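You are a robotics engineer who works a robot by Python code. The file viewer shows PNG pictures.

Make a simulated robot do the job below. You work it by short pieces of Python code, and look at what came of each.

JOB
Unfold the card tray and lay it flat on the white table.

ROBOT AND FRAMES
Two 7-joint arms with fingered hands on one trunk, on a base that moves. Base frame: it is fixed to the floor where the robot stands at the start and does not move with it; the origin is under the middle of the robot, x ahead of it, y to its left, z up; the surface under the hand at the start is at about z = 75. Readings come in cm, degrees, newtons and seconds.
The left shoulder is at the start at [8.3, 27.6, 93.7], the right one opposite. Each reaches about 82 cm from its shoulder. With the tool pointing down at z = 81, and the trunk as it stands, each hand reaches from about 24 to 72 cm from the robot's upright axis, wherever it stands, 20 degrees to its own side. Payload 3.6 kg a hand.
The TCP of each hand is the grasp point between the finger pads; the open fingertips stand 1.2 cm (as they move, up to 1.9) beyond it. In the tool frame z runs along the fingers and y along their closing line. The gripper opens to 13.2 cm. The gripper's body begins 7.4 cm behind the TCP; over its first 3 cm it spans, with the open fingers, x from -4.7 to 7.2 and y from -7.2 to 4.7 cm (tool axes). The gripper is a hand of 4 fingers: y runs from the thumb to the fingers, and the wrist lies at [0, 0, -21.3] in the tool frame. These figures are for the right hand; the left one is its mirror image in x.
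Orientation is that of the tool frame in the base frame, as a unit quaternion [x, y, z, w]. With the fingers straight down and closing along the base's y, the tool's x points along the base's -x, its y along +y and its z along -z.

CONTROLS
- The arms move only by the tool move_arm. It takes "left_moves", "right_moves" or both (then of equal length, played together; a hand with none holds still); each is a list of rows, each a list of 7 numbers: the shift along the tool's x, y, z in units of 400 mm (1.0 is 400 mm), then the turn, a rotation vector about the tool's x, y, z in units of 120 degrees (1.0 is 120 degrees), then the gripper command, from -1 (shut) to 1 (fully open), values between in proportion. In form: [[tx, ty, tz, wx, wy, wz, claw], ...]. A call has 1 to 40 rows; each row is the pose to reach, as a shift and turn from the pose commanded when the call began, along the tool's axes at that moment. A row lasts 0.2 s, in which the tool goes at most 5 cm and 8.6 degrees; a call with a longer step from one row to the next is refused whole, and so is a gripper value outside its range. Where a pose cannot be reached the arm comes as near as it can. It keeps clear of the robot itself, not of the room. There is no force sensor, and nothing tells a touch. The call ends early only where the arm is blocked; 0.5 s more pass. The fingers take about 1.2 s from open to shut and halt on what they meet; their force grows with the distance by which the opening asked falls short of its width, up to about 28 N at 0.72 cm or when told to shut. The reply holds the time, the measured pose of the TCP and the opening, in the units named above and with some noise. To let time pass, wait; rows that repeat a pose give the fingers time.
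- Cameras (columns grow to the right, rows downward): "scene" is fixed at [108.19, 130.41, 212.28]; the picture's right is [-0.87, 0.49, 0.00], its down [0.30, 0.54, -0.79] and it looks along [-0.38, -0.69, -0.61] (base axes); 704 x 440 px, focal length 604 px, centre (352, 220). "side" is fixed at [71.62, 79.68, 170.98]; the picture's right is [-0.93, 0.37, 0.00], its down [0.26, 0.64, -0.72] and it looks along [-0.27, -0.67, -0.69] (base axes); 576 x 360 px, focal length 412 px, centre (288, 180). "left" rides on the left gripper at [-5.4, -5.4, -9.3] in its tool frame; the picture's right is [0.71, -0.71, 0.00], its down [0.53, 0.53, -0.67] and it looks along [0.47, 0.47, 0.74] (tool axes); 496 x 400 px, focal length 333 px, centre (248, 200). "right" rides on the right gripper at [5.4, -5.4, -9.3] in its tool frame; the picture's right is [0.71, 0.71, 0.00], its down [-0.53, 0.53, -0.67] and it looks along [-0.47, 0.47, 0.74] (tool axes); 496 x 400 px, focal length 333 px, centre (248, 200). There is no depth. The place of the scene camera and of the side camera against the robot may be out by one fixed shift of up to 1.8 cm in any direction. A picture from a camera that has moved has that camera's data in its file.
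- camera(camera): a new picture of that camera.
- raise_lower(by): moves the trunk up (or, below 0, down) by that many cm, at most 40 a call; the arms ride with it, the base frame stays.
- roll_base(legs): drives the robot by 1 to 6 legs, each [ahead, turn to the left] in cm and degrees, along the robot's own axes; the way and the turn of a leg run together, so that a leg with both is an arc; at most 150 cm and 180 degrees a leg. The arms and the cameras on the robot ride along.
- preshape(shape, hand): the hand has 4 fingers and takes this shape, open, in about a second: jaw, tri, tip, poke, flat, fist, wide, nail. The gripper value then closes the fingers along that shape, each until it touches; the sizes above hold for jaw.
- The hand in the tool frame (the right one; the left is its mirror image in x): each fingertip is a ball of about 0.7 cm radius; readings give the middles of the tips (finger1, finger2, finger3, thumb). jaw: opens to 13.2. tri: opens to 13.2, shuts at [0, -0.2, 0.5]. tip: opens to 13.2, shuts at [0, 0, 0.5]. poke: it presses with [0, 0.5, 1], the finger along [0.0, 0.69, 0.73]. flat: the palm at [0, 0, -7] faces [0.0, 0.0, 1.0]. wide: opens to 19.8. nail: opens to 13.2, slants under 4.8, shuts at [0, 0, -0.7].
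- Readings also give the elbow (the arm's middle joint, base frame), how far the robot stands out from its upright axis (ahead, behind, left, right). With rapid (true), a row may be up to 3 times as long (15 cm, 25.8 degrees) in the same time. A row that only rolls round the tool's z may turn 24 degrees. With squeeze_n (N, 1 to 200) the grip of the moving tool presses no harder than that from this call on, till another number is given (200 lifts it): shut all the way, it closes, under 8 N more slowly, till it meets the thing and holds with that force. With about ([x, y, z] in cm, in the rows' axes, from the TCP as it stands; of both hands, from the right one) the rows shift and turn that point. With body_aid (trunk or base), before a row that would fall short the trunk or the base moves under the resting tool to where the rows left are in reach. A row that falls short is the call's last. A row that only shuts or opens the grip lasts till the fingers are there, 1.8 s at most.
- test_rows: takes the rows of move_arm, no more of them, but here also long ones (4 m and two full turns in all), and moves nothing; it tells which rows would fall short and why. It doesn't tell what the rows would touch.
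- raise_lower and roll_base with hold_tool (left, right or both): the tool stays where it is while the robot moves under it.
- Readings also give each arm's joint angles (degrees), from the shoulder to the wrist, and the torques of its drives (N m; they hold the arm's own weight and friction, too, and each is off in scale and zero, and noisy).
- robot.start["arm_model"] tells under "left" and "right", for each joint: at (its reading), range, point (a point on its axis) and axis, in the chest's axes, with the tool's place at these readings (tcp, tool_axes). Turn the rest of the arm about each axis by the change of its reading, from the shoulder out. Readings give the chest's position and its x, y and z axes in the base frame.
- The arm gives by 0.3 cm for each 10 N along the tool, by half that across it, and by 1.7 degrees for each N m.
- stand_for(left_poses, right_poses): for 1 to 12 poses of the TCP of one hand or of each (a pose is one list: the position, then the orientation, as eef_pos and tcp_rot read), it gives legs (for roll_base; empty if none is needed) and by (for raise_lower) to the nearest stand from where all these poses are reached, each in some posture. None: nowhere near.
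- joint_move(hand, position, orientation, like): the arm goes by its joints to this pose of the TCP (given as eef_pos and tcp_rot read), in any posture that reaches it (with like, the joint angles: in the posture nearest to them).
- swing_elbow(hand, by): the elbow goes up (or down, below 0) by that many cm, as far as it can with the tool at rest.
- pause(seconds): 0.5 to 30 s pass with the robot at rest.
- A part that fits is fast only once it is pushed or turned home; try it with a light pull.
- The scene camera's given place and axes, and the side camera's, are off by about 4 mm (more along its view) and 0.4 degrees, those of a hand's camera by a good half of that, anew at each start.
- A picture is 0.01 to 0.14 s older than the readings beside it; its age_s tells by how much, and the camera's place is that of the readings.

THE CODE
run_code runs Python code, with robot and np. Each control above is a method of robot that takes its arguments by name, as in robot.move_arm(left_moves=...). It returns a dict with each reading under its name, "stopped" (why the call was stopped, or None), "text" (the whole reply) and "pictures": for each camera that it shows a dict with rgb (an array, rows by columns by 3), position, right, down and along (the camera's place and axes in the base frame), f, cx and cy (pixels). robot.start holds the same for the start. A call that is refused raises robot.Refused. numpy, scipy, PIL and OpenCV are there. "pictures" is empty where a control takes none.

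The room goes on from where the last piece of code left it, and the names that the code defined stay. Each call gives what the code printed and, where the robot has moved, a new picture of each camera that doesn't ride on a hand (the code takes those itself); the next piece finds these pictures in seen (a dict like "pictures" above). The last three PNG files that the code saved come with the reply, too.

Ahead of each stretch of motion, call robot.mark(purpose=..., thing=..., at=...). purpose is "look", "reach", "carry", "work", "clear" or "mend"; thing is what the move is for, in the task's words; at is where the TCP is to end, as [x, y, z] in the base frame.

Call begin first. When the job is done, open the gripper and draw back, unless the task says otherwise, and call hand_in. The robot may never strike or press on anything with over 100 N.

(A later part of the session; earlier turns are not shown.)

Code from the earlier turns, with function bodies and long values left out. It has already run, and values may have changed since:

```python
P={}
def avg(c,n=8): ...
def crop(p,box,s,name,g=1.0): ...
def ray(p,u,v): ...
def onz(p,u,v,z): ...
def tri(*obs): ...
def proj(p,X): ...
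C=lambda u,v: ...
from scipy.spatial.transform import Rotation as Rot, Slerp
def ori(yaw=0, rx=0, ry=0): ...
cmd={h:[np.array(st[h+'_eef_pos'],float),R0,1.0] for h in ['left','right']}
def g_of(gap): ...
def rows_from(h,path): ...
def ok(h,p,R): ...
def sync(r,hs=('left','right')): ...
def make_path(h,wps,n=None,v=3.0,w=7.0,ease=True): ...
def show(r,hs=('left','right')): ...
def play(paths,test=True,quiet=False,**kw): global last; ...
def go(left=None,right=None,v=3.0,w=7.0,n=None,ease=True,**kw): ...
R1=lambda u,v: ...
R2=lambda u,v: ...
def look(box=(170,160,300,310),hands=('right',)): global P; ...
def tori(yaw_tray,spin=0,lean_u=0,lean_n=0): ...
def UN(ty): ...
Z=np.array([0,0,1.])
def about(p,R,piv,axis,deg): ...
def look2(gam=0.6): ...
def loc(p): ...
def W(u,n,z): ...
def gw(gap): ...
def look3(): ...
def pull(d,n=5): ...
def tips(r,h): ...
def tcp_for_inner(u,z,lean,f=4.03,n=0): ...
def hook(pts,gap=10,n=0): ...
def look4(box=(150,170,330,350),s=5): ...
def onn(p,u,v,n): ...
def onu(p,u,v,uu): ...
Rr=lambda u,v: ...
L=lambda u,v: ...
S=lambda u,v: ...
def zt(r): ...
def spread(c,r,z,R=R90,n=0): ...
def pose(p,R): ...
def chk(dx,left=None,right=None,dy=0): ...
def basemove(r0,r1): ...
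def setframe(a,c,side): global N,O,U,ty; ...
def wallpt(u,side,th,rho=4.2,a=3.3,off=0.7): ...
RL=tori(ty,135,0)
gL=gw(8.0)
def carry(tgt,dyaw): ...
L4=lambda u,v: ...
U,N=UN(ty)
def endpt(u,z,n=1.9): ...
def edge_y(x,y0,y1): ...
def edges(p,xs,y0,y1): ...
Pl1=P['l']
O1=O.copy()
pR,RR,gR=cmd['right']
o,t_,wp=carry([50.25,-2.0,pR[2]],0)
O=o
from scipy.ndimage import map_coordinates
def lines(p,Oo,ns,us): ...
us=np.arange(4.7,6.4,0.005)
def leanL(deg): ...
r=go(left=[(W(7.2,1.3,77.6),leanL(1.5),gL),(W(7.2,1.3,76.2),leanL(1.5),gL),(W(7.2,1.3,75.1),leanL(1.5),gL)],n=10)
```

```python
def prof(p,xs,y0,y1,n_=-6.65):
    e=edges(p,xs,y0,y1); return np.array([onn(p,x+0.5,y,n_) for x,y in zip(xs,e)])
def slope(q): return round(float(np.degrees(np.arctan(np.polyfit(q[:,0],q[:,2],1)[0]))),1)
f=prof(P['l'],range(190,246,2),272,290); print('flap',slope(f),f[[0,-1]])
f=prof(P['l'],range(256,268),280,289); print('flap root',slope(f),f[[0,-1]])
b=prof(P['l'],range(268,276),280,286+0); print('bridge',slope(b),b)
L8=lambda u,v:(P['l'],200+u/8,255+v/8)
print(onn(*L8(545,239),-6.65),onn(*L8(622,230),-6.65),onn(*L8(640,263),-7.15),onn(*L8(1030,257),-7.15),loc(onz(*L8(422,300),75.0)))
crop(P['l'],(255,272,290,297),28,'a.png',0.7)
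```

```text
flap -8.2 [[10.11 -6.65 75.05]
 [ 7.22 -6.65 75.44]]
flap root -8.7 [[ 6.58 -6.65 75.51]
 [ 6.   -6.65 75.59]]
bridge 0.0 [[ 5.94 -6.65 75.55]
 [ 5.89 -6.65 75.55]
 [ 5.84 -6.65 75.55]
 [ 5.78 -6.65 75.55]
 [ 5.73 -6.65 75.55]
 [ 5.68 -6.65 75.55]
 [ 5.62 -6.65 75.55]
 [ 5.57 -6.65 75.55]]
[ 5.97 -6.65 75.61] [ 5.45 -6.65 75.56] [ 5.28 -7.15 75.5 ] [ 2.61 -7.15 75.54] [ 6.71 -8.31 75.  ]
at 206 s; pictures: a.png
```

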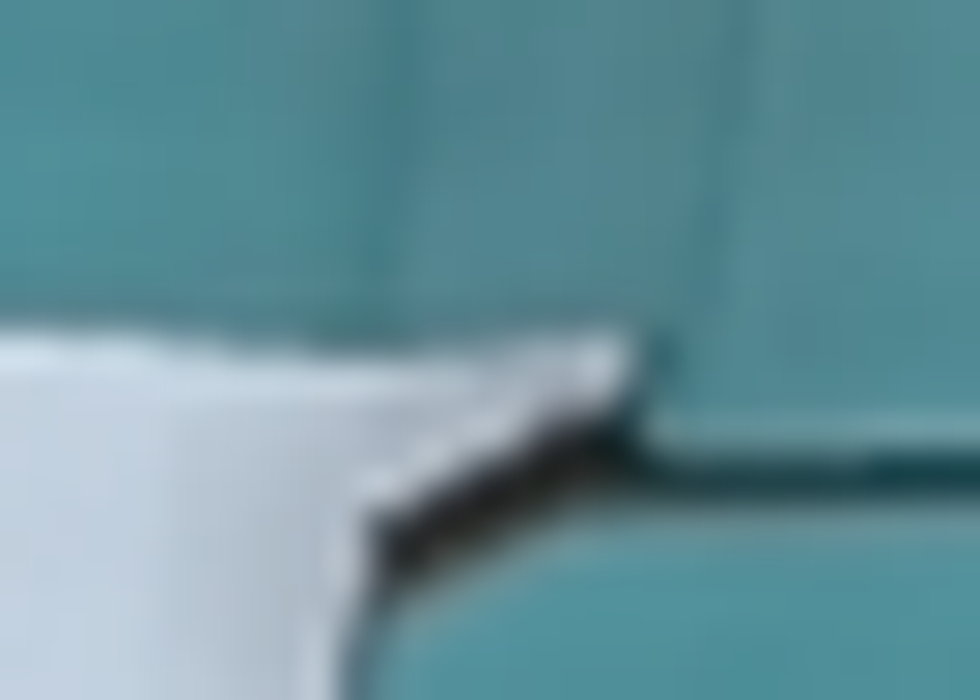

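```python
r=go(left=[(W(7.2,1.3,74.85),leanL(2.3),gL)],n=2,ease=False)
P['l']=avg('left',8)
f=prof(P['l'],range(190,246,2),270,290); print('flap pressed',slope(f))
crop(P['l'],(255,272,290,297),28,'c.png',0.7)
robot.mark(purpose='clear',thing='card tray (end flap)',at=W(7.2,1.3,80.0).tolist())
r=go(left=[(W(7.2,1.3,76.8),leanL(1.5),gL),(W(7.2,1.3,80.0),RL,gL)],n=6,quiet=True)
P['l']=avg('left',30)
crop(P['l'],(0,0,496,400),2,'a.png',0.6)
crop(P['l'],(245,215,295,250),20,'b.png',0.7)
```

```text
left pos [32.03 -8.18 76.3 ] err [-0.03 -0.32  1.45] rot err [-0.2 -1.5  0.7] gap 7.98
   tips [[28.64, -4.83, 75.5], [28.77, -11.55, 75.65], [35.32, -11.37, 76.04], [35.27, -4.9, 75.94]]
   q [143.3, 14.3, -109.6, 95.4, -49.1, 52.9, 133.4] tau [2.52, -0.4, -0.97, 1.18, -0.01, -1.18, -0.16] elbow [26.57, 15.95, 113.25]
t 207.1 stopped: None
flap pressed -9.4
at 209 s; pictures: scene, side, c.png, a.png, b.png
```

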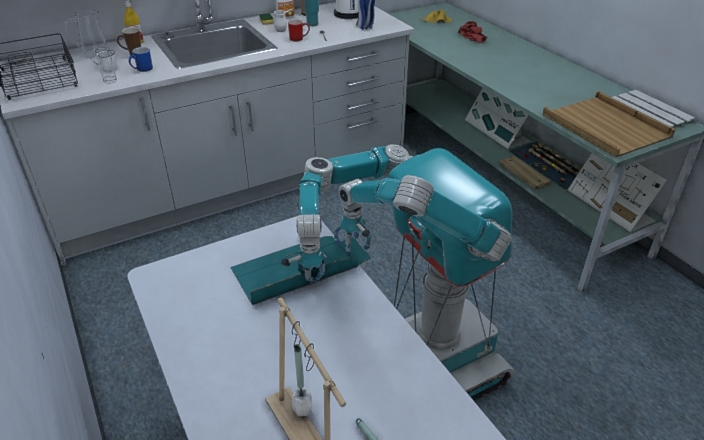

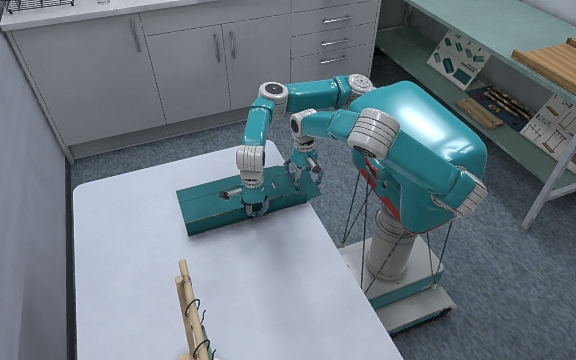

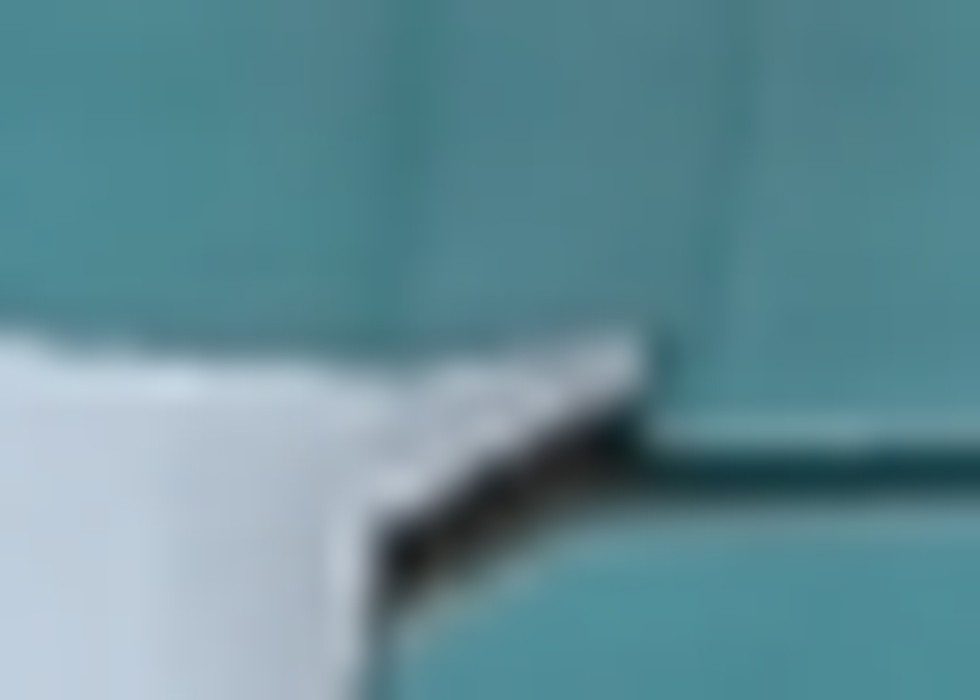

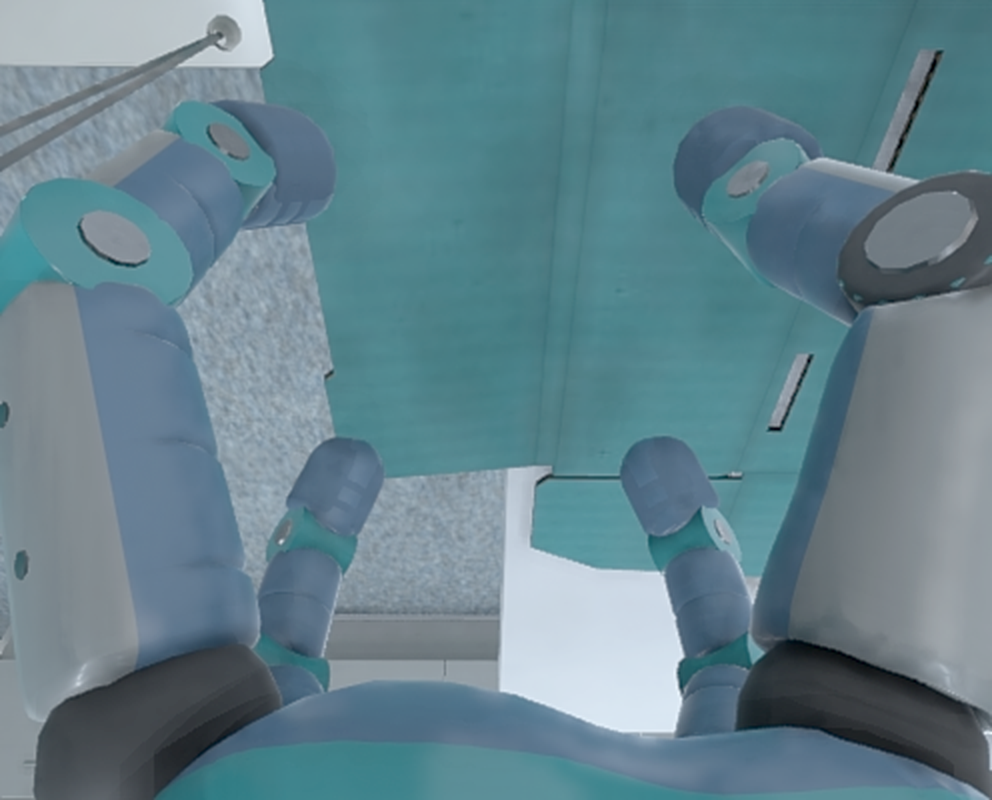

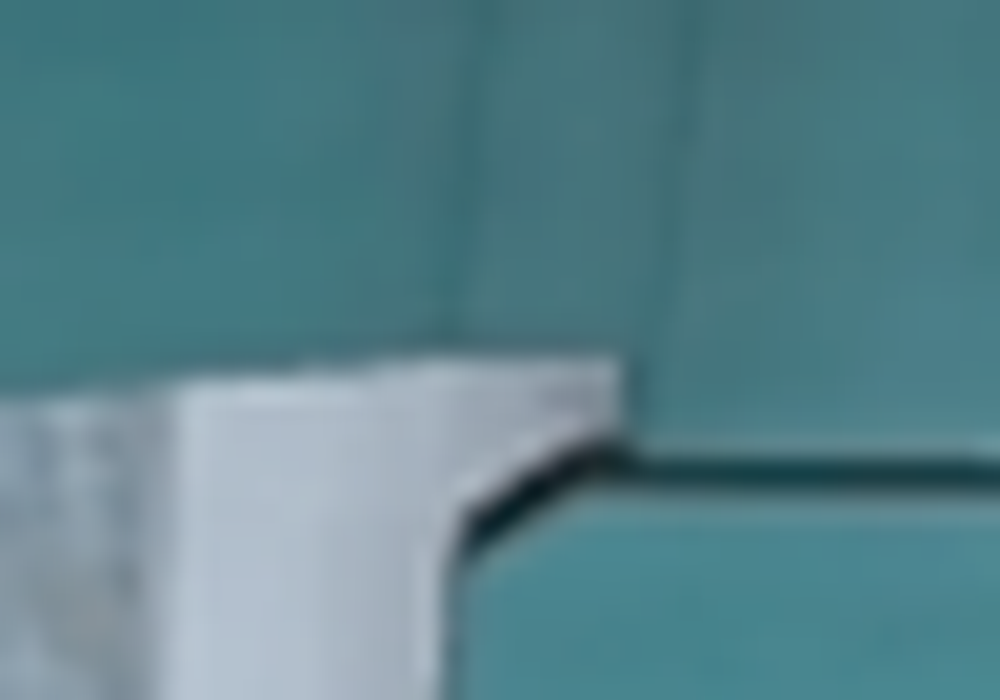

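```python
f=prof(P['l'],range(196,250,2),226,243); print('flap',slope(f))
pR,RR,gR=cmd['right']
o,t_,wp=carry([31.7,-4.0,pR[2]],89.5)
pl=make_path('left',[(np.array([29.5,-1.0,85.0]),RL,gL),(np.array([31.0,11.0,86.0]),RL,gL),(np.array([40.0,12.0,85.0]),RL,gL)],16)
pr=[(pR,RR,gR)]*4+make_path('right',[wp],18)
pl=pl+[pl[-1]]*(len(pr)-len(pl))
print([round(np.linalg.norm((a[0]-b[0])[:2]),1) for a,b in zip(pl,pr)])
robot.mark(purpose='carry',thing='card tray (last long wall to the table edge)',at=wp[0].tolist())
r=play({'left':pl,'right':pr}); O=o; ty=t_; U,N=UN(ty)
look4((220,140,400,320),5)
```

```text
flap 6.2
[np.float64(19.2), np.float64(19.5), np.float64(19.9), np.float64(20.4), np.float64(20.5), np.float64(20.2), np.float64(19.7), np.float64(19.4), np.float64(19.4), np.float64(19.3), np.float64(18.5), np.float64(17.1), np.float64(15.8), np.float64(15.2), np.float64(15.3), np.float64(15.7), np.float64(16.1), np.float64(16.6), np.float64(17.2), np.float64(17.6), np.float64(17.9), np.float64(18.0)]
left pos [39.71 11.91 85.25] err [-0.29 -0.09  0.25] rot err [-0.1 -0.3  0.4] gap 8.01
   tips [[36.44, 15.16, 84.73], [36.4, 8.56, 84.8], [43.13, 8.59, 84.78], [42.88, 15.14, 84.64]]
   q [141.3, 51.3, -113.2, 105.7, -50.5, 68.3, 110.0] tau [12.26, 2.6, 4.79, -3.02, 0.05, -0.01, 0.01] elbow [25.74, 35.64, 115.51]
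right pos [31.6  -3.86 77.6 ] err [-0.1   0.14  0.5 ] rot err [-0.1 -0.2 -0.4] gap 0.77
   tips [[32.19, -3.22, 77.26], [32.19, -4.39, 77.39], [31.02, -4.5, 77.21], [31.18, -3.4, 77.35]]
   q [104.7, 37.2, -71.6, 116.4, -80.8, 89.5, -35.5] tau [13.26, 4.52, 5.21, -1.62, 0.1, -0.09, 0.03] elbow [34.99, -32.72, 98.91]
t 213.7 stopped: None
at 214 s; pictures: scene, side, a.png, b.png, c.png
```

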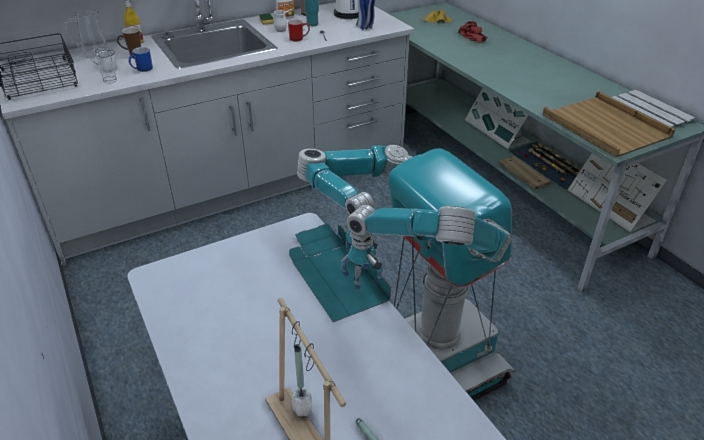

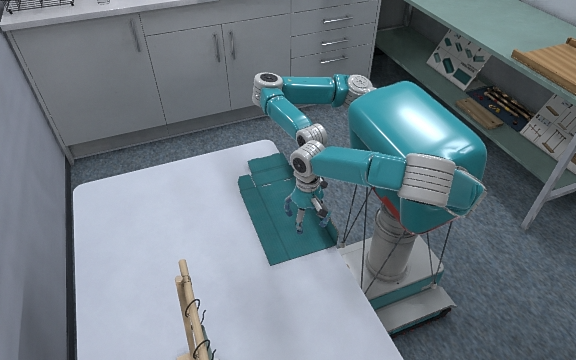

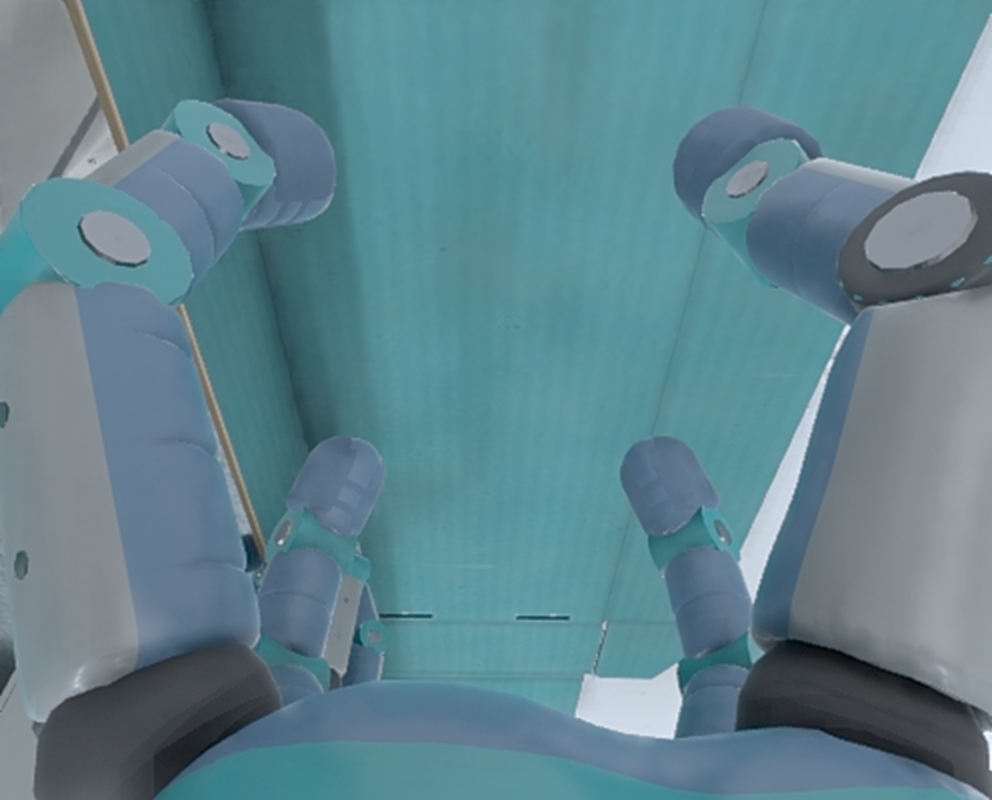

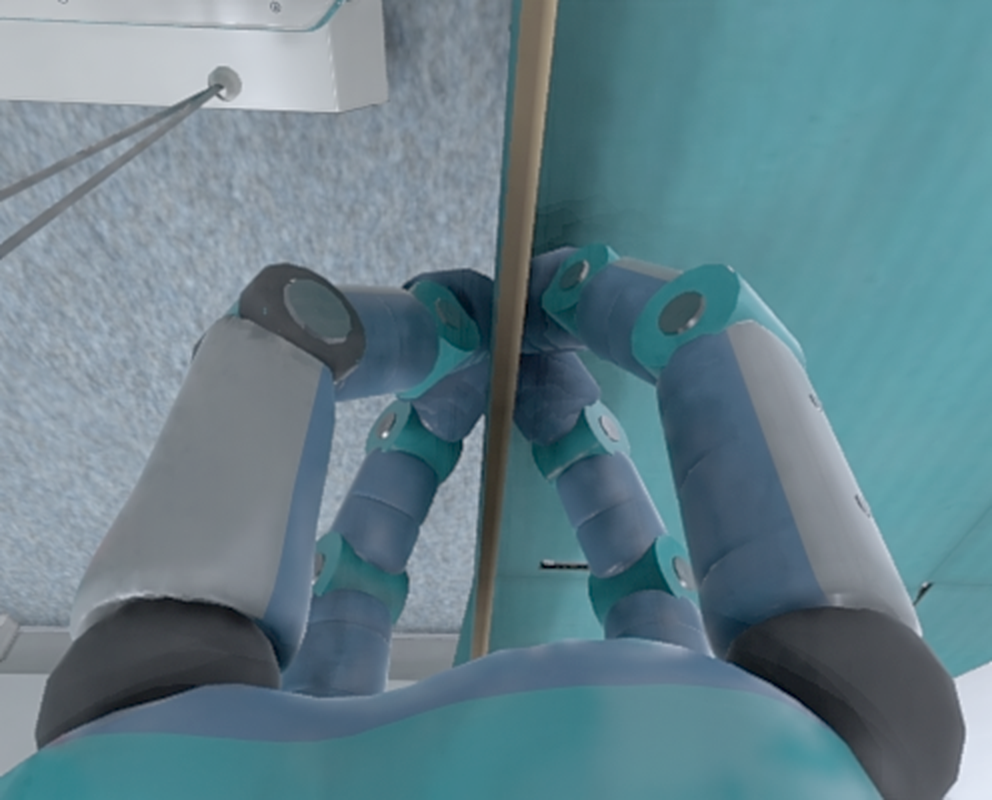

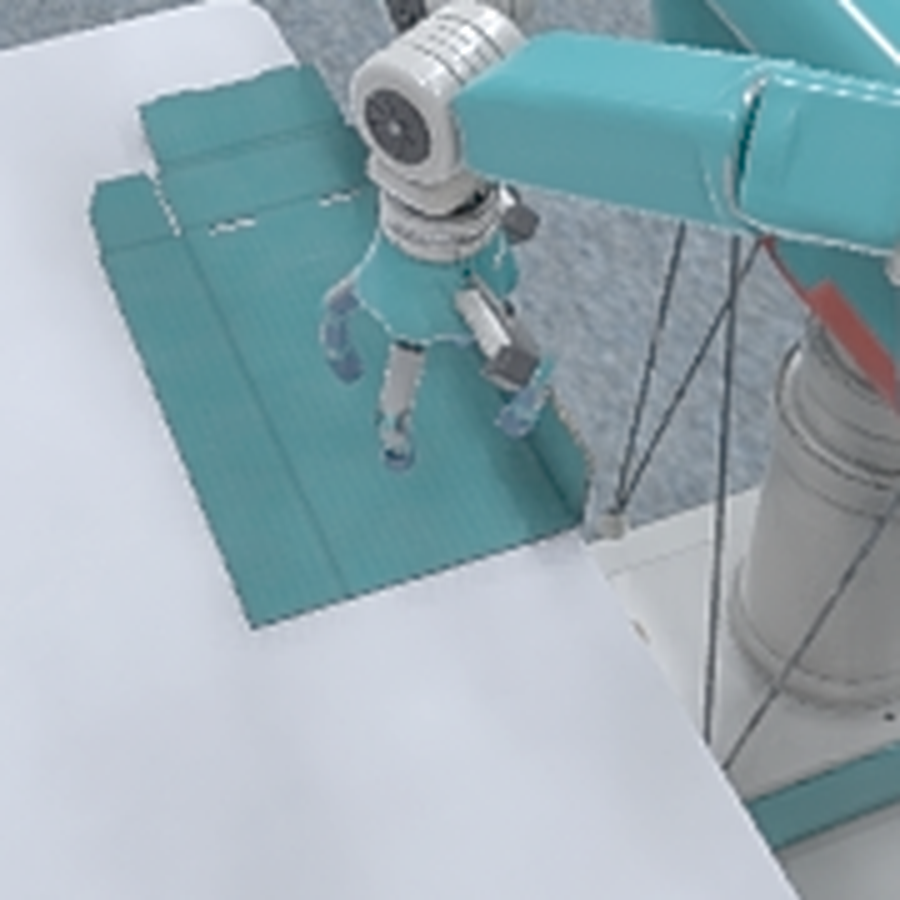

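```python
for p in ((209,5),(262,255),(306,440),(767,3),(668,380),(606,620)): print(p,onz(*L(*p),75.25).round(2))
a=onz(*L(606,620),75.25); c=onz(*L(767,3),75.25)
setframe(a,c,-1)
print(W(-31.7,7.1,0),W(-0.6,7.1,0),W(5.8,7.2,0))
```

```text
(209, 5) [32.53 15.59 75.25]
(262, 255) [32.28  8.45 75.25]
(306, 440) [32.17 -0.12 75.25]
(767, 3) [46.7  15.77 75.25]
(668, 380) [46.5   3.2  75.25]
(606, 620) [ 46.26 -14.31  75.25]
ty 179.15407336957253 O [ 39.15271582 -14.80012748   0.        ]
[32.52149794 17.00123962  0.        ] [ 32.06234785 -14.09537083   0.        ] [ 31.86787127 -20.49319693   0.        ]
at 214 s; pictures: none, as the robot has not moved
```

```python
pR,RR,gR=cmd['right']
o,t_,wp=carry(pR+[-0.6,0,0],0.3); O=o; ty=t_; U,N=UN(ty)
hold=W(-24.5,-0.5,75.55)
robot.mark(purpose='reach',thing='card tray (floor)',at=hold.tolist())
pl=make_path('left',[(hold+[0,0,3.0],RL,gw(12.0)),(hold+[0,0,1.0],RL,gw(12.0)),(hold,RL,gw(12.0))],9)
pr=make_path('right',[wp],4); pr+= [pr[-1]]*5
r=play({'left':pl,'right':pr}); print(tips(r,'left'))
RRt=cmd['right'][1]; dz=np.array([0,0,-0.2])
robot.mark(purpose='reach',thing='card tray (far long wall)',at=(wallpt(-11.5,1,20,off=1.2)+dz).tolist())
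p0=cmd['right'][0]
r=go(right=[(p0+[-0.3,0,0.1],RRt,gw(3.5)),(wallpt(-11.5,1,20,off=1.6)+dz,RRt,gw(8.0))],n=7)
print(tips(r,'right'))
look4((220,140,400,320),5)
```

```text
left pos [39.41  9.58 76.34] err [ 0.07 -0.15  0.79] rot err [-0.2  0.1  0.4] gap 12.01
   tips [[34.69, 14.26, 75.81], [34.71, 4.83, 75.97], [44.25, 4.87, 75.89], [44.15, 14.41, 75.8]]
   q [134.3, 43.5, -116.3, 108.5, -58.0, 56.4, 117.4] tau [6.46, 0.05, 2.21, 0.12, 0.18, -0.77, 0.03] elbow [28.99, 32.46, 112.51]
right pos [31.18 -4.02 77.46] err [ 0.08 -0.02  0.36] rot err [-0.1 -0.3 -0.2] gap 0.77
   tips [[31.77, -3.38, 77.12], [31.77, -4.55, 77.25], [30.61, -4.66, 77.07], [30.76, -3.57, 77.21]]
   q [104.7, 37.2, -71.6, 117.4, -80.9, 89.4, -35.0] tau [12.85, 4.43, 5.69, -1.07, 0.5, -0.34, 0.04] elbow [34.99, -32.72, 98.91]
t 215.9 stopped: None
[[-28.98, 4.2, 75.81], [-19.55, 4.08, 75.97], [-19.68, -5.45, 75.89], [-29.22, -5.27, 75.8]]
right pos [28.4  -3.19 80.25] err [ 0.01 -0.03  0.36] rot err [-0.2 -0.2 -0.2] gap 7.86
   tips [[31.49, 0.21, 79.74], [31.74, -6.26, 79.71], [25.28, -6.59, 79.75], [24.94, -0.1, 79.73]]
   q [108.2, 35.7, -68.5, 119.6, -76.4, 90.8, -29.9] tau [13.06, 4.68, 5.52, -1.52, 0.05, -0.13, 0.06] elbow [34.18, -31.36, 100.98]
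t 218.7 stopped: None
[[-14.9, 7.27, 79.74], [-8.43, 6.95, 79.71], [-8.04, 13.41, 79.75], [-14.53, 13.81, 79.73]]
at 219 s; pictures: scene, side, a.png, b.png, c.png
```

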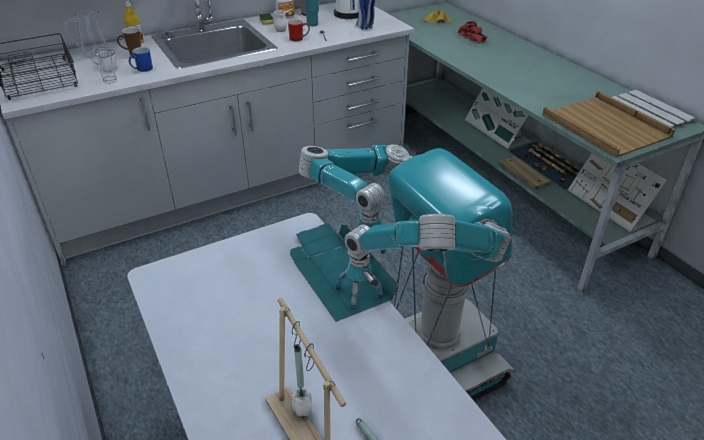

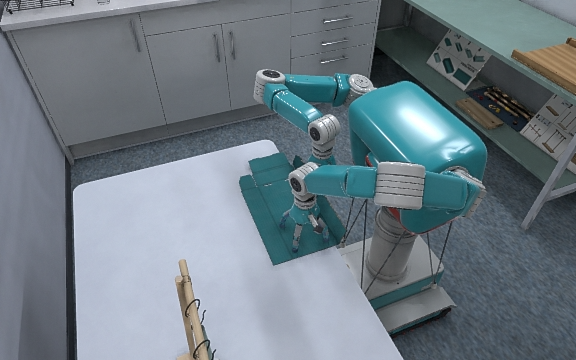

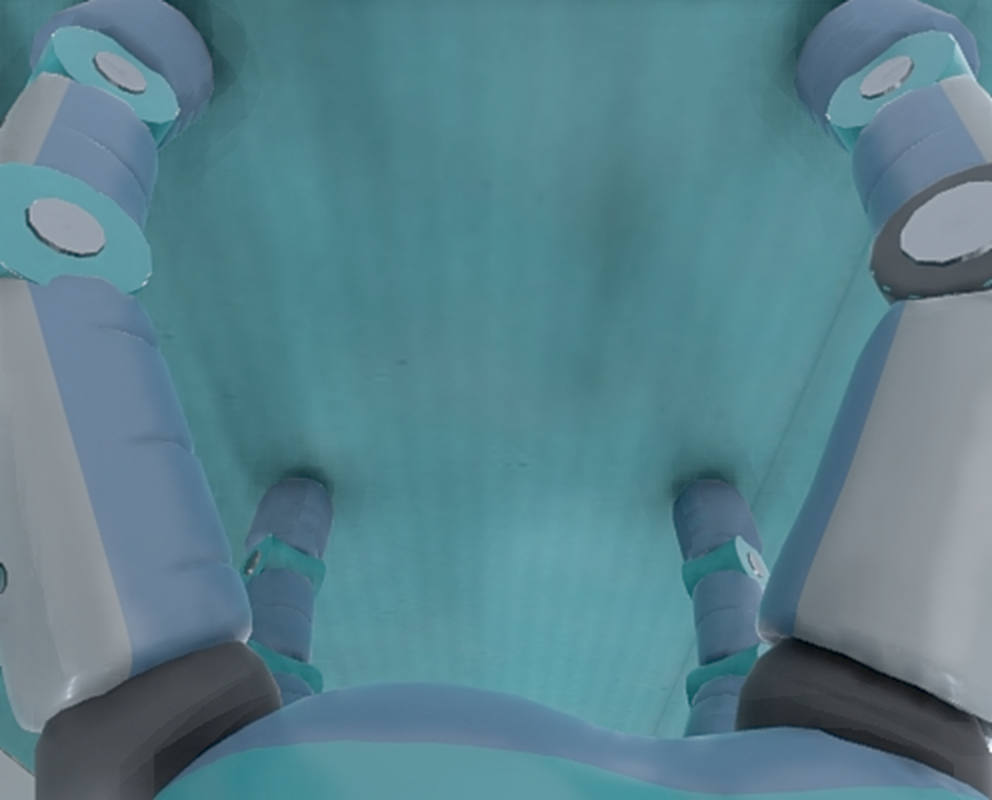

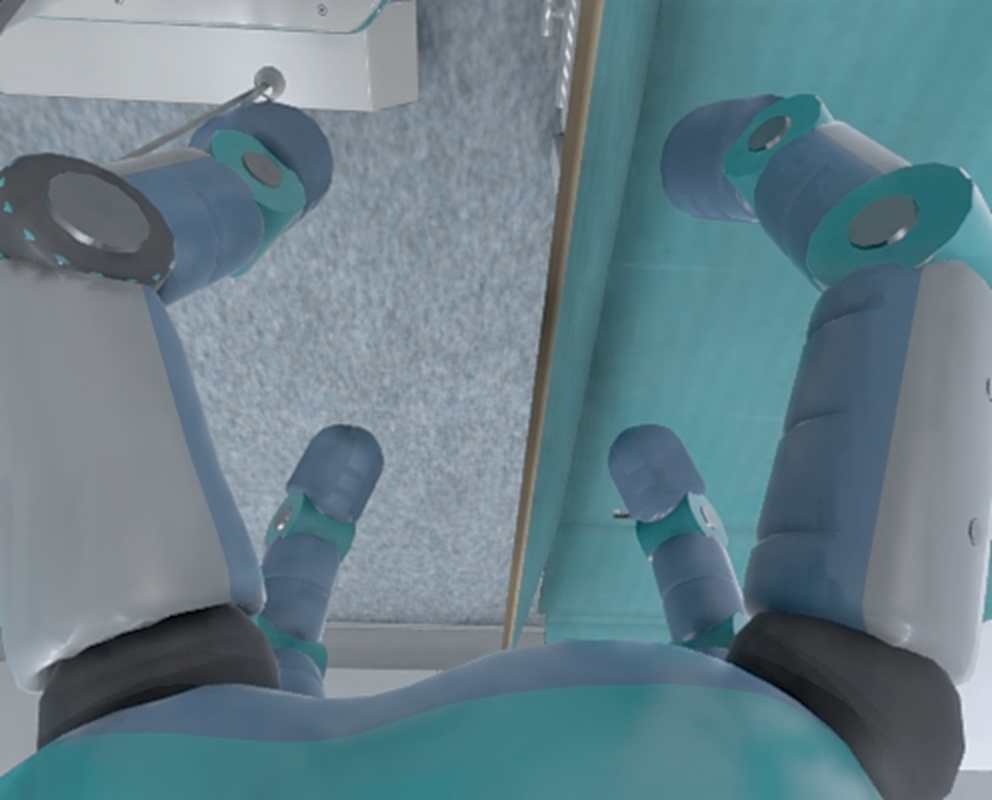

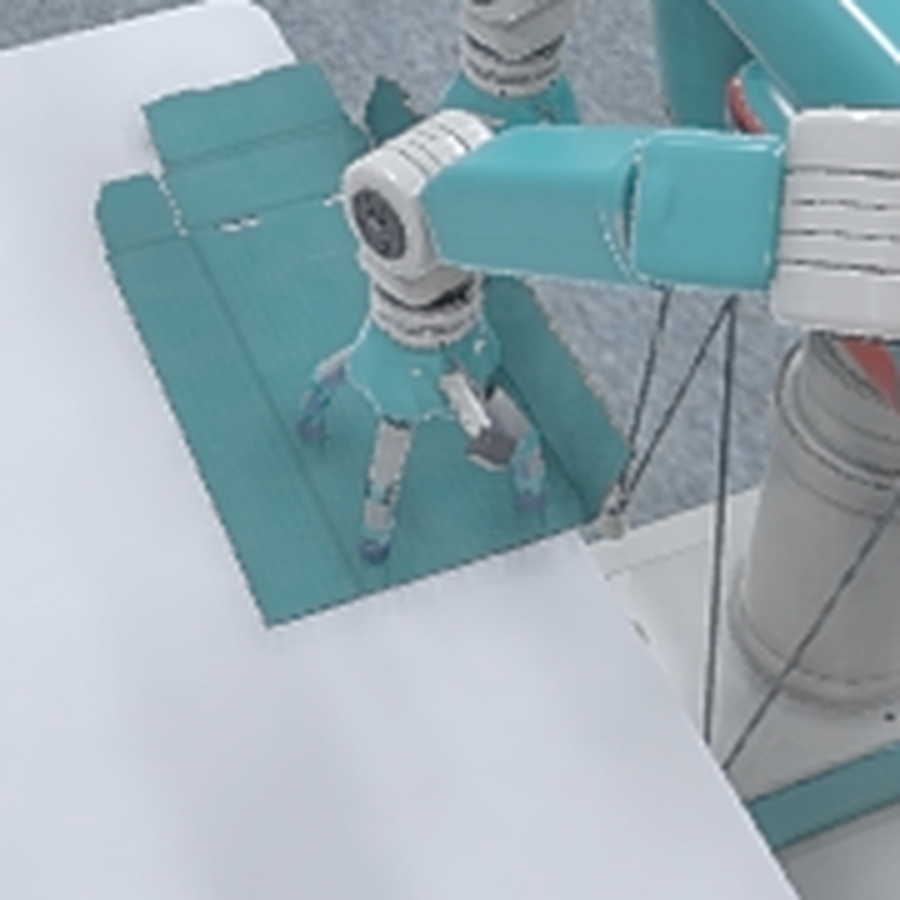

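```python
print([ (onz(*Rr(*p),75.25).round(2),loc(onz(*Rr(*p),75.25))) for p in ((662,2),(610,265),(556,525))])
RRt=tori(ty,45,0); gR=gw(8.0)
robot.mark(purpose='work',thing='card tray (unfold the far long wall)',at=(wallpt(-11.5,1,107)+dz).tolist())
r=go(right=[(wallpt(-11.5,1,th)+dz,RRt,gR) for th in (30,45,60,75,90,107)],n=12)
print(tips(r,'right'))
P['r']=avg('right',4); S0=avg('side',8)
crop(P['r'],(0,0,496,400),2,'a.png',0.6)
robot.mark(purpose='clear',thing='card tray (far long wall)',at=W(-11.5,13.5,82).tolist())
r=go(right=[(W(-11.5,14.2,77.5),RRt,gR),(W(-11.5,13.5,82),RRt,gR)],n=6,quiet=True)
P['r']=avg('right',6); P['s']=avg('side',12)
crop(P['r'],(0,0,496,400),2,'b.png',0.6); crop(P['s'],(230,145,370,275),7,'c.png',0.6)
```

```text
[(array([31.42,  1.79, 75.25]), array([-16.48,   7.35,  75.25])), (array([31.34, -3.87, 75.25]), array([-10.82,   7.37,  75.25])), (array([ 31.11, -14.25,  75.25]), array([-0.44,  7.5 , 75.25]))]
right pos [24.06 -3.14 75.26] err [-0.04 -0.02  0.42] rot err [-0.3 -0.2 -0. ] gap 7.95
   tips [[27.33, 0.08, 74.75], [27.39, -6.49, 74.82], [20.75, -6.37, 74.76], [20.69, 0.14, 74.76]]
   q [105.3, 31.6, -73.4, 127.7, -83.2, 86.4, -16.3] tau [11.01, 4.9, 3.99, -0.85, -0.01, -0.2, 0.0] elbow [35.02, -29.67, 98.43]
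t 221.5 stopped: None
[[-14.74, 11.42, 74.75], [-8.16, 11.3, 74.82], [-8.22, 17.93, 74.76], [-14.73, 18.06, 74.76]]
at 223 s; pictures: scene, side, a.png, b.png, c.png
```

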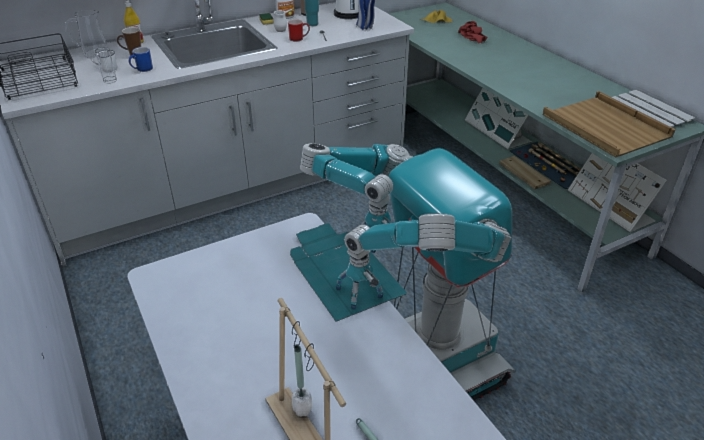

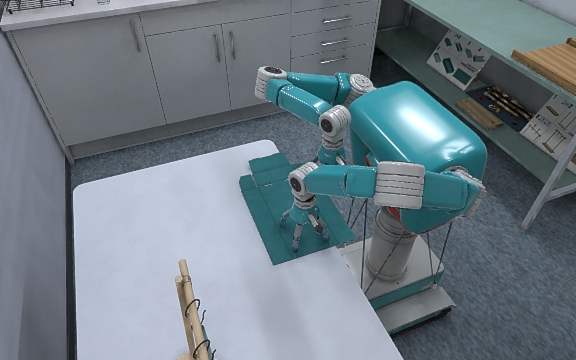

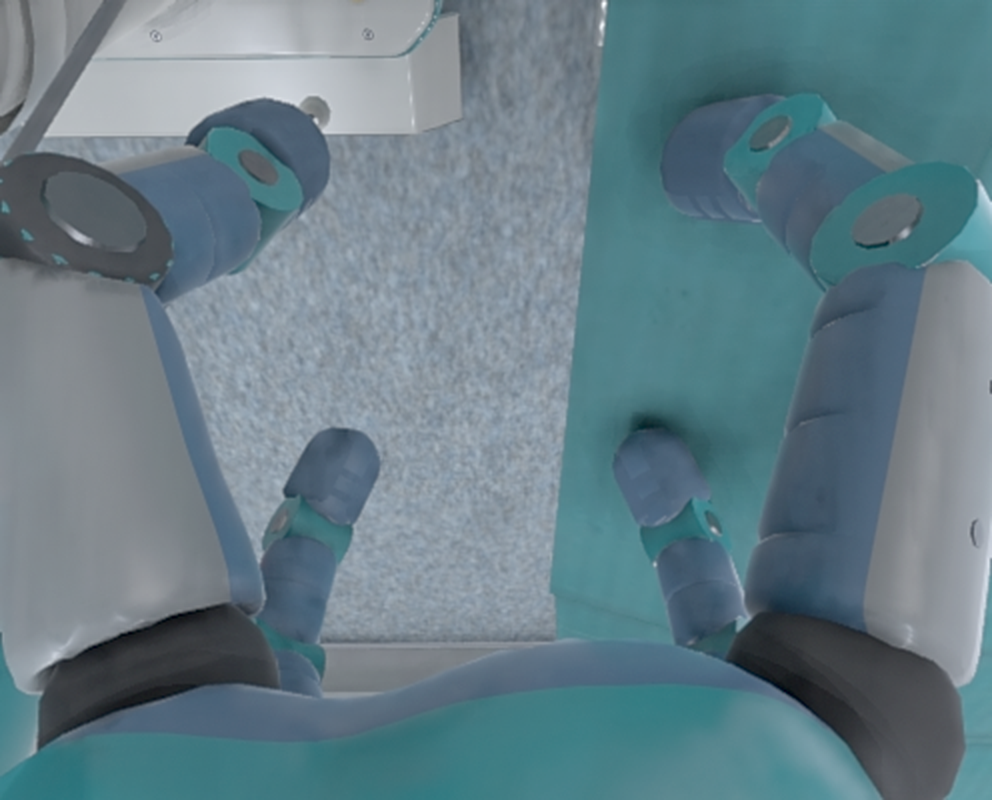

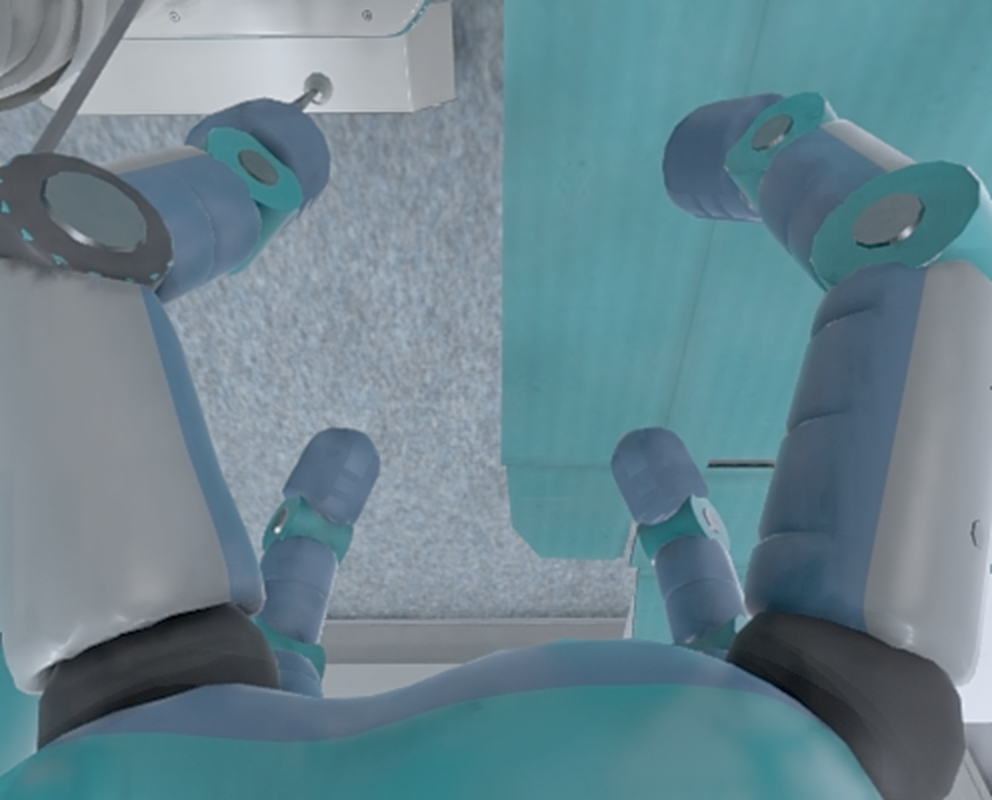

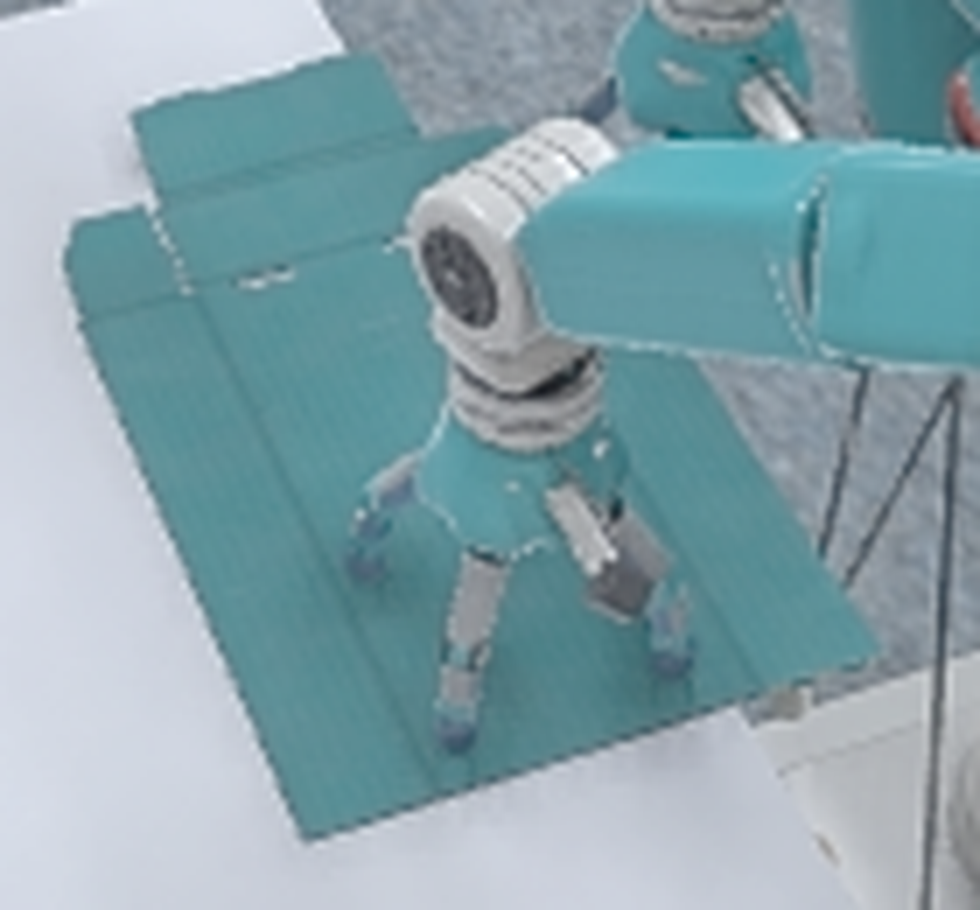

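```python
print('hinge',onu(*Rr(505,465),-0.44),onu(*Rr(610,467),-0.44),'ear end',onu(*Rr(543,557),5.9),onu(*Rr(626,560),5.9))
pL,RLc,gLc=cmd['left']
def yw(d): return Rot.from_euler('z',d,degrees=True)*RLc
wl=[(np.array([pL[0]+3.0,pL[1]+0.5,75.85]),yw(-8),gLc),(np.array([pL[0]+8.0,pL[1]+2,75.85]),yw(-11),gLc),(np.array([56.0,14.5,75.85]),yw(-8),gLc)]
wr=[(np.array([27.0,-12.0,89.0]),RRt,gw(11)),(np.array([28.0,-25.0,93.0]),tori(ty-25,45,0),gw(13.2))]
robot.mark(purpose='carry',thing='card tray (flat onto the white table)',at=wl[-1][0].tolist())
r=go(left=wl,right=wr,n=17)
look4((160,130,380,300),5)
```

```text
hinge [-0.44 13.08 74.65] [-0.44  9.11 74.78] ear end [ 5.9  11.34 74.4 ] [ 5.9   7.67 74.58]
left pos [55.82 14.29 76.27] err [-0.18 -0.21  0.42] rot err [-0.4 -0.5 -0.4] gap 12.0
   tips [[51.81, 19.6, 75.67], [50.39, 10.19, 75.81], [59.88, 8.89, 75.88], [61.25, 18.33, 75.78]]
   q [119.3, 37.8, -111.4, 66.2, -55.4, 72.4, 78.8] tau [13.62, 3.84, 3.05, -2.43, -0.34, -0.01, 0.09] elbow [33.23, 31.16, 104.63]
right pos [ 27.9  -25.07  93.39] err [-0.1  -0.07  0.39] rot err [ 0.1  0.  -0.3] gap 13.13
   tips [[34.75, -22.69, 92.87], [30.24, -31.83, 92.78], [20.97, -27.5, 92.84], [25.51, -18.15, 92.88]]
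   q [107.5, 81.3, -50.3, 127.6, -51.5, 105.8, -29.4] tau [8.64, 2.58, 3.83, -3.32, -0.11, -0.08, 0.03] elbow [20.56, -51.57, 105.22]
t 227.0 stopped: None
at 227 s; pictures: scene, side, a.png, b.png, c.png
```

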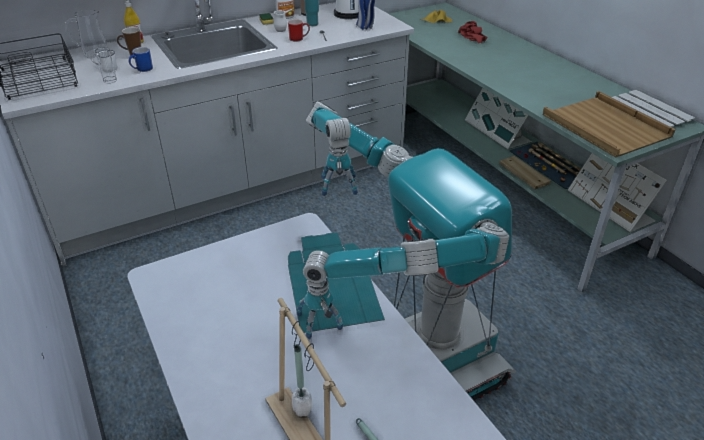

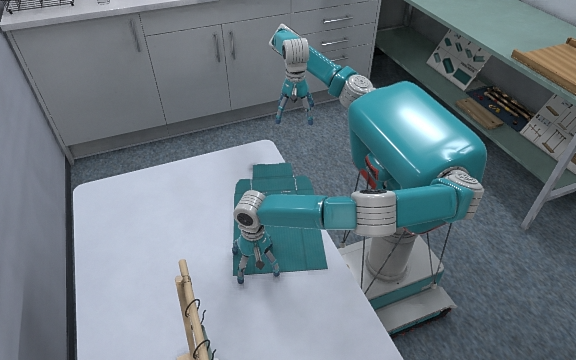

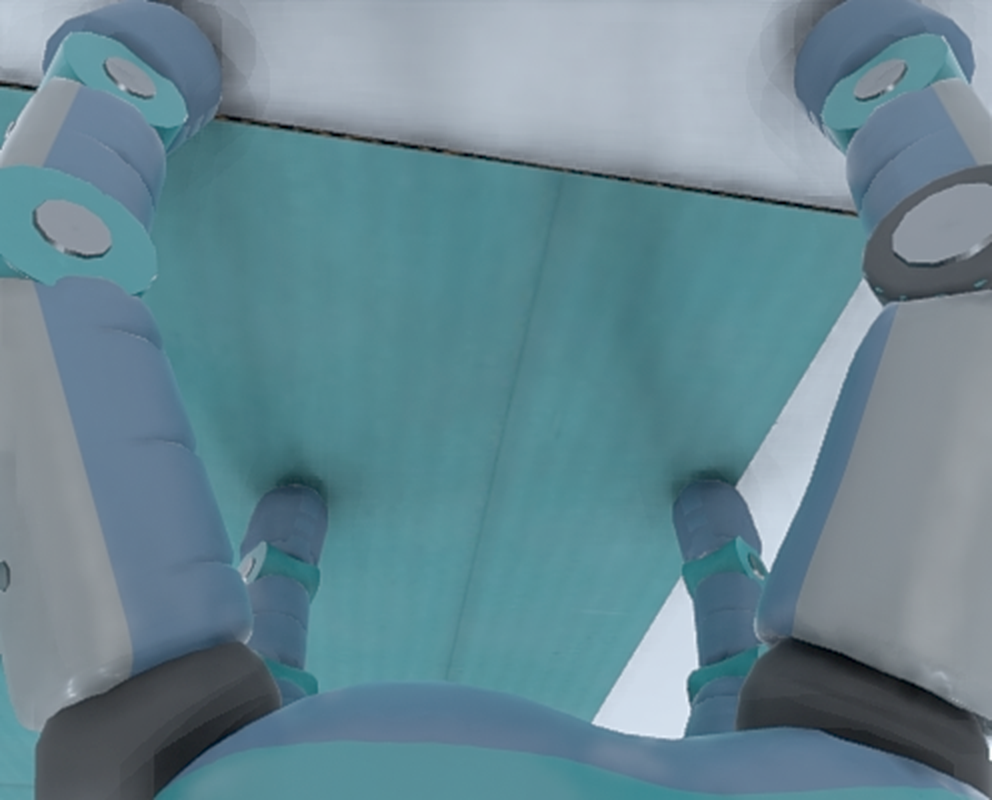

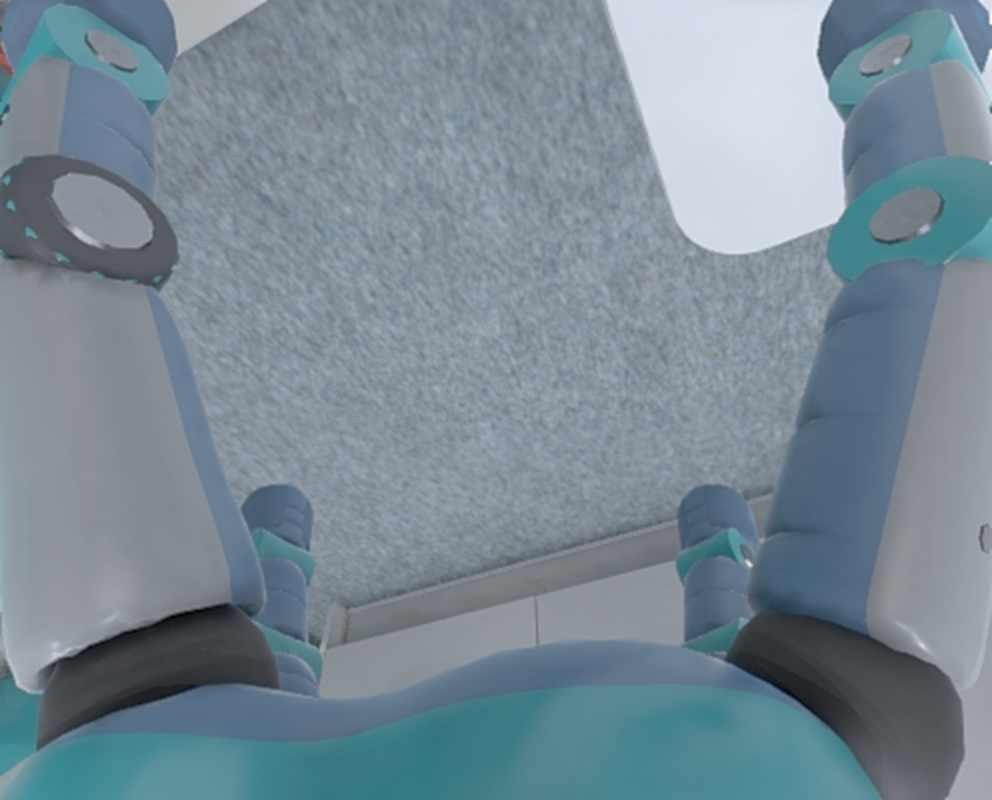

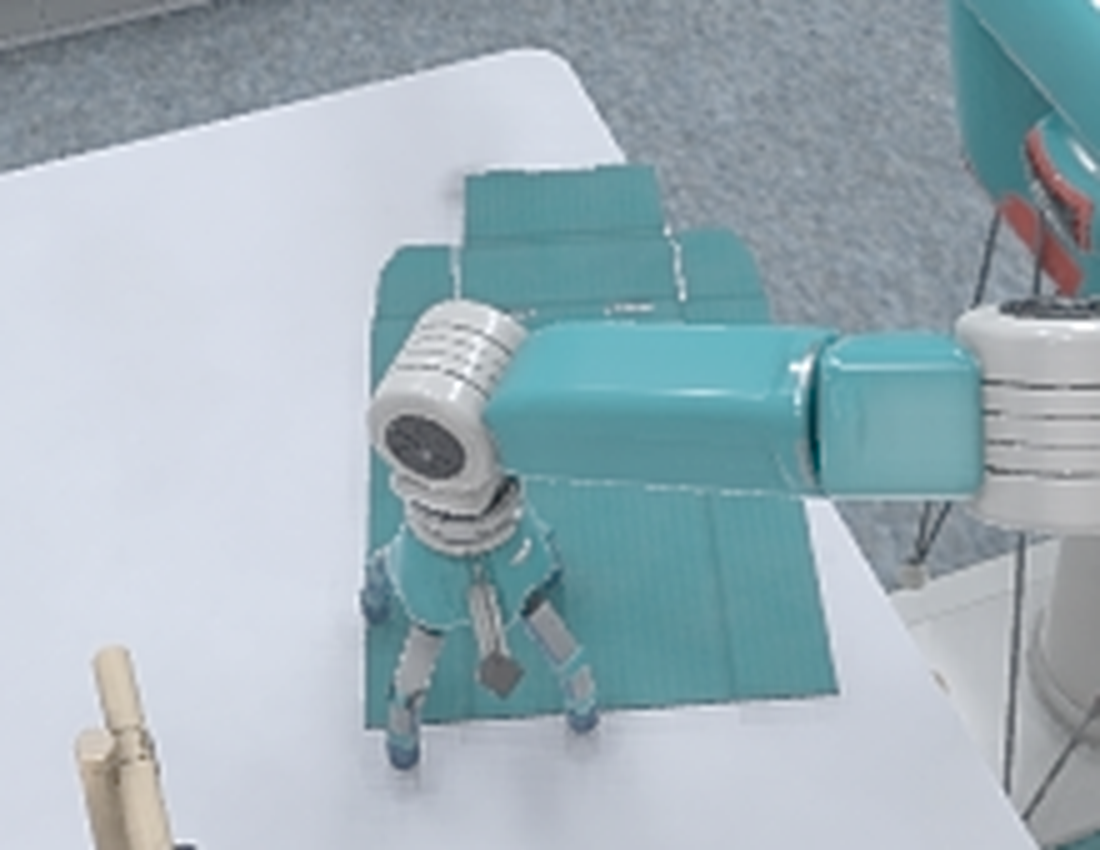

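```python
S5=lambda u,v:(P['s'],160+u/5,130+v/5)
for nm,p in (('open near',(366,728)),('open far',(838,694)),('flap near',(467,177)),('flap far',(655,168)),('ear far in',(678,233)),('ear far out',(735,230)),('C far',(686,305)),('hinge far top',(766,296)),('edge1',(625,163)),('edge2',(830,500)),('edge3',(1035,845))):
    print(nm,onz(*S5(*p),75.2).round(1))
a=onz(*L(449,675),75.25); c=onz(*L(564,177),75.25); e1=onz(*L(225,120),75.25); e2=onz(*L(855,216),75.25)
print(a,c,e1,e2)
uu=a-c; ty=float(np.degrees(np.arctan2(-uu[0],uu[1])))%360; U,N=UN(ty); O=c+31.7*U+7.1*N; O[2]=0; print(ty,O)
for nm,p in (('C far',(-0.5,7.1)),('ear in',(5.8,7.3)),('ear out',(5.8,10.4)),('hinge top',(-0.5,12.7)),('wall -12',(-12,12.7)),('open far',(-31.7,12.7)),('flap far',(11.3,6.65)),('com',(-13,0))): print(nm,W(*p,75).round(1))
```

```text
open near [62.  15.7 75.2]
open far [37.3 23.3 75.2]
flap near [ 42.7 -24.9  75.2]
flap far [ 30.1 -20.9  75.2]
ear far in [ 31.2 -14.1  75.2]
ear far out [ 27.5 -13.   75.2]
C far [33.4 -7.6 75.2]
hinge far top [28.2 -6.4 75.2]
edge1 [ 31.9 -22.2  75.2]
edge2 [31.7 10.8 75.2]
edge3 [31.9 35.4 75.2]
[52.12092997  0.3333701  75.25      ] [57.22377981 17.21881086 75.25      ] [52.17848338 18.85367138 75.25      ] [62.04782193 15.83376293 75.25      ]
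163.18496651578604 [ 41.25707984 -11.07190303   0.        ]
C far [34.6 -8.5 75. ]
ear in [ 32.6 -14.5  75. ]
ear out [ 29.6 -13.6  75. ]
hinge top [29.2 -6.9 75. ]
wall -12 [32.6  4.1 75. ]
open far [38.3 22.9 75. ]
flap far [ 31.6 -20.   75. ]
com [45.   1.4 75. ]
at 227 s; pictures: none, as the robot has not moved
```

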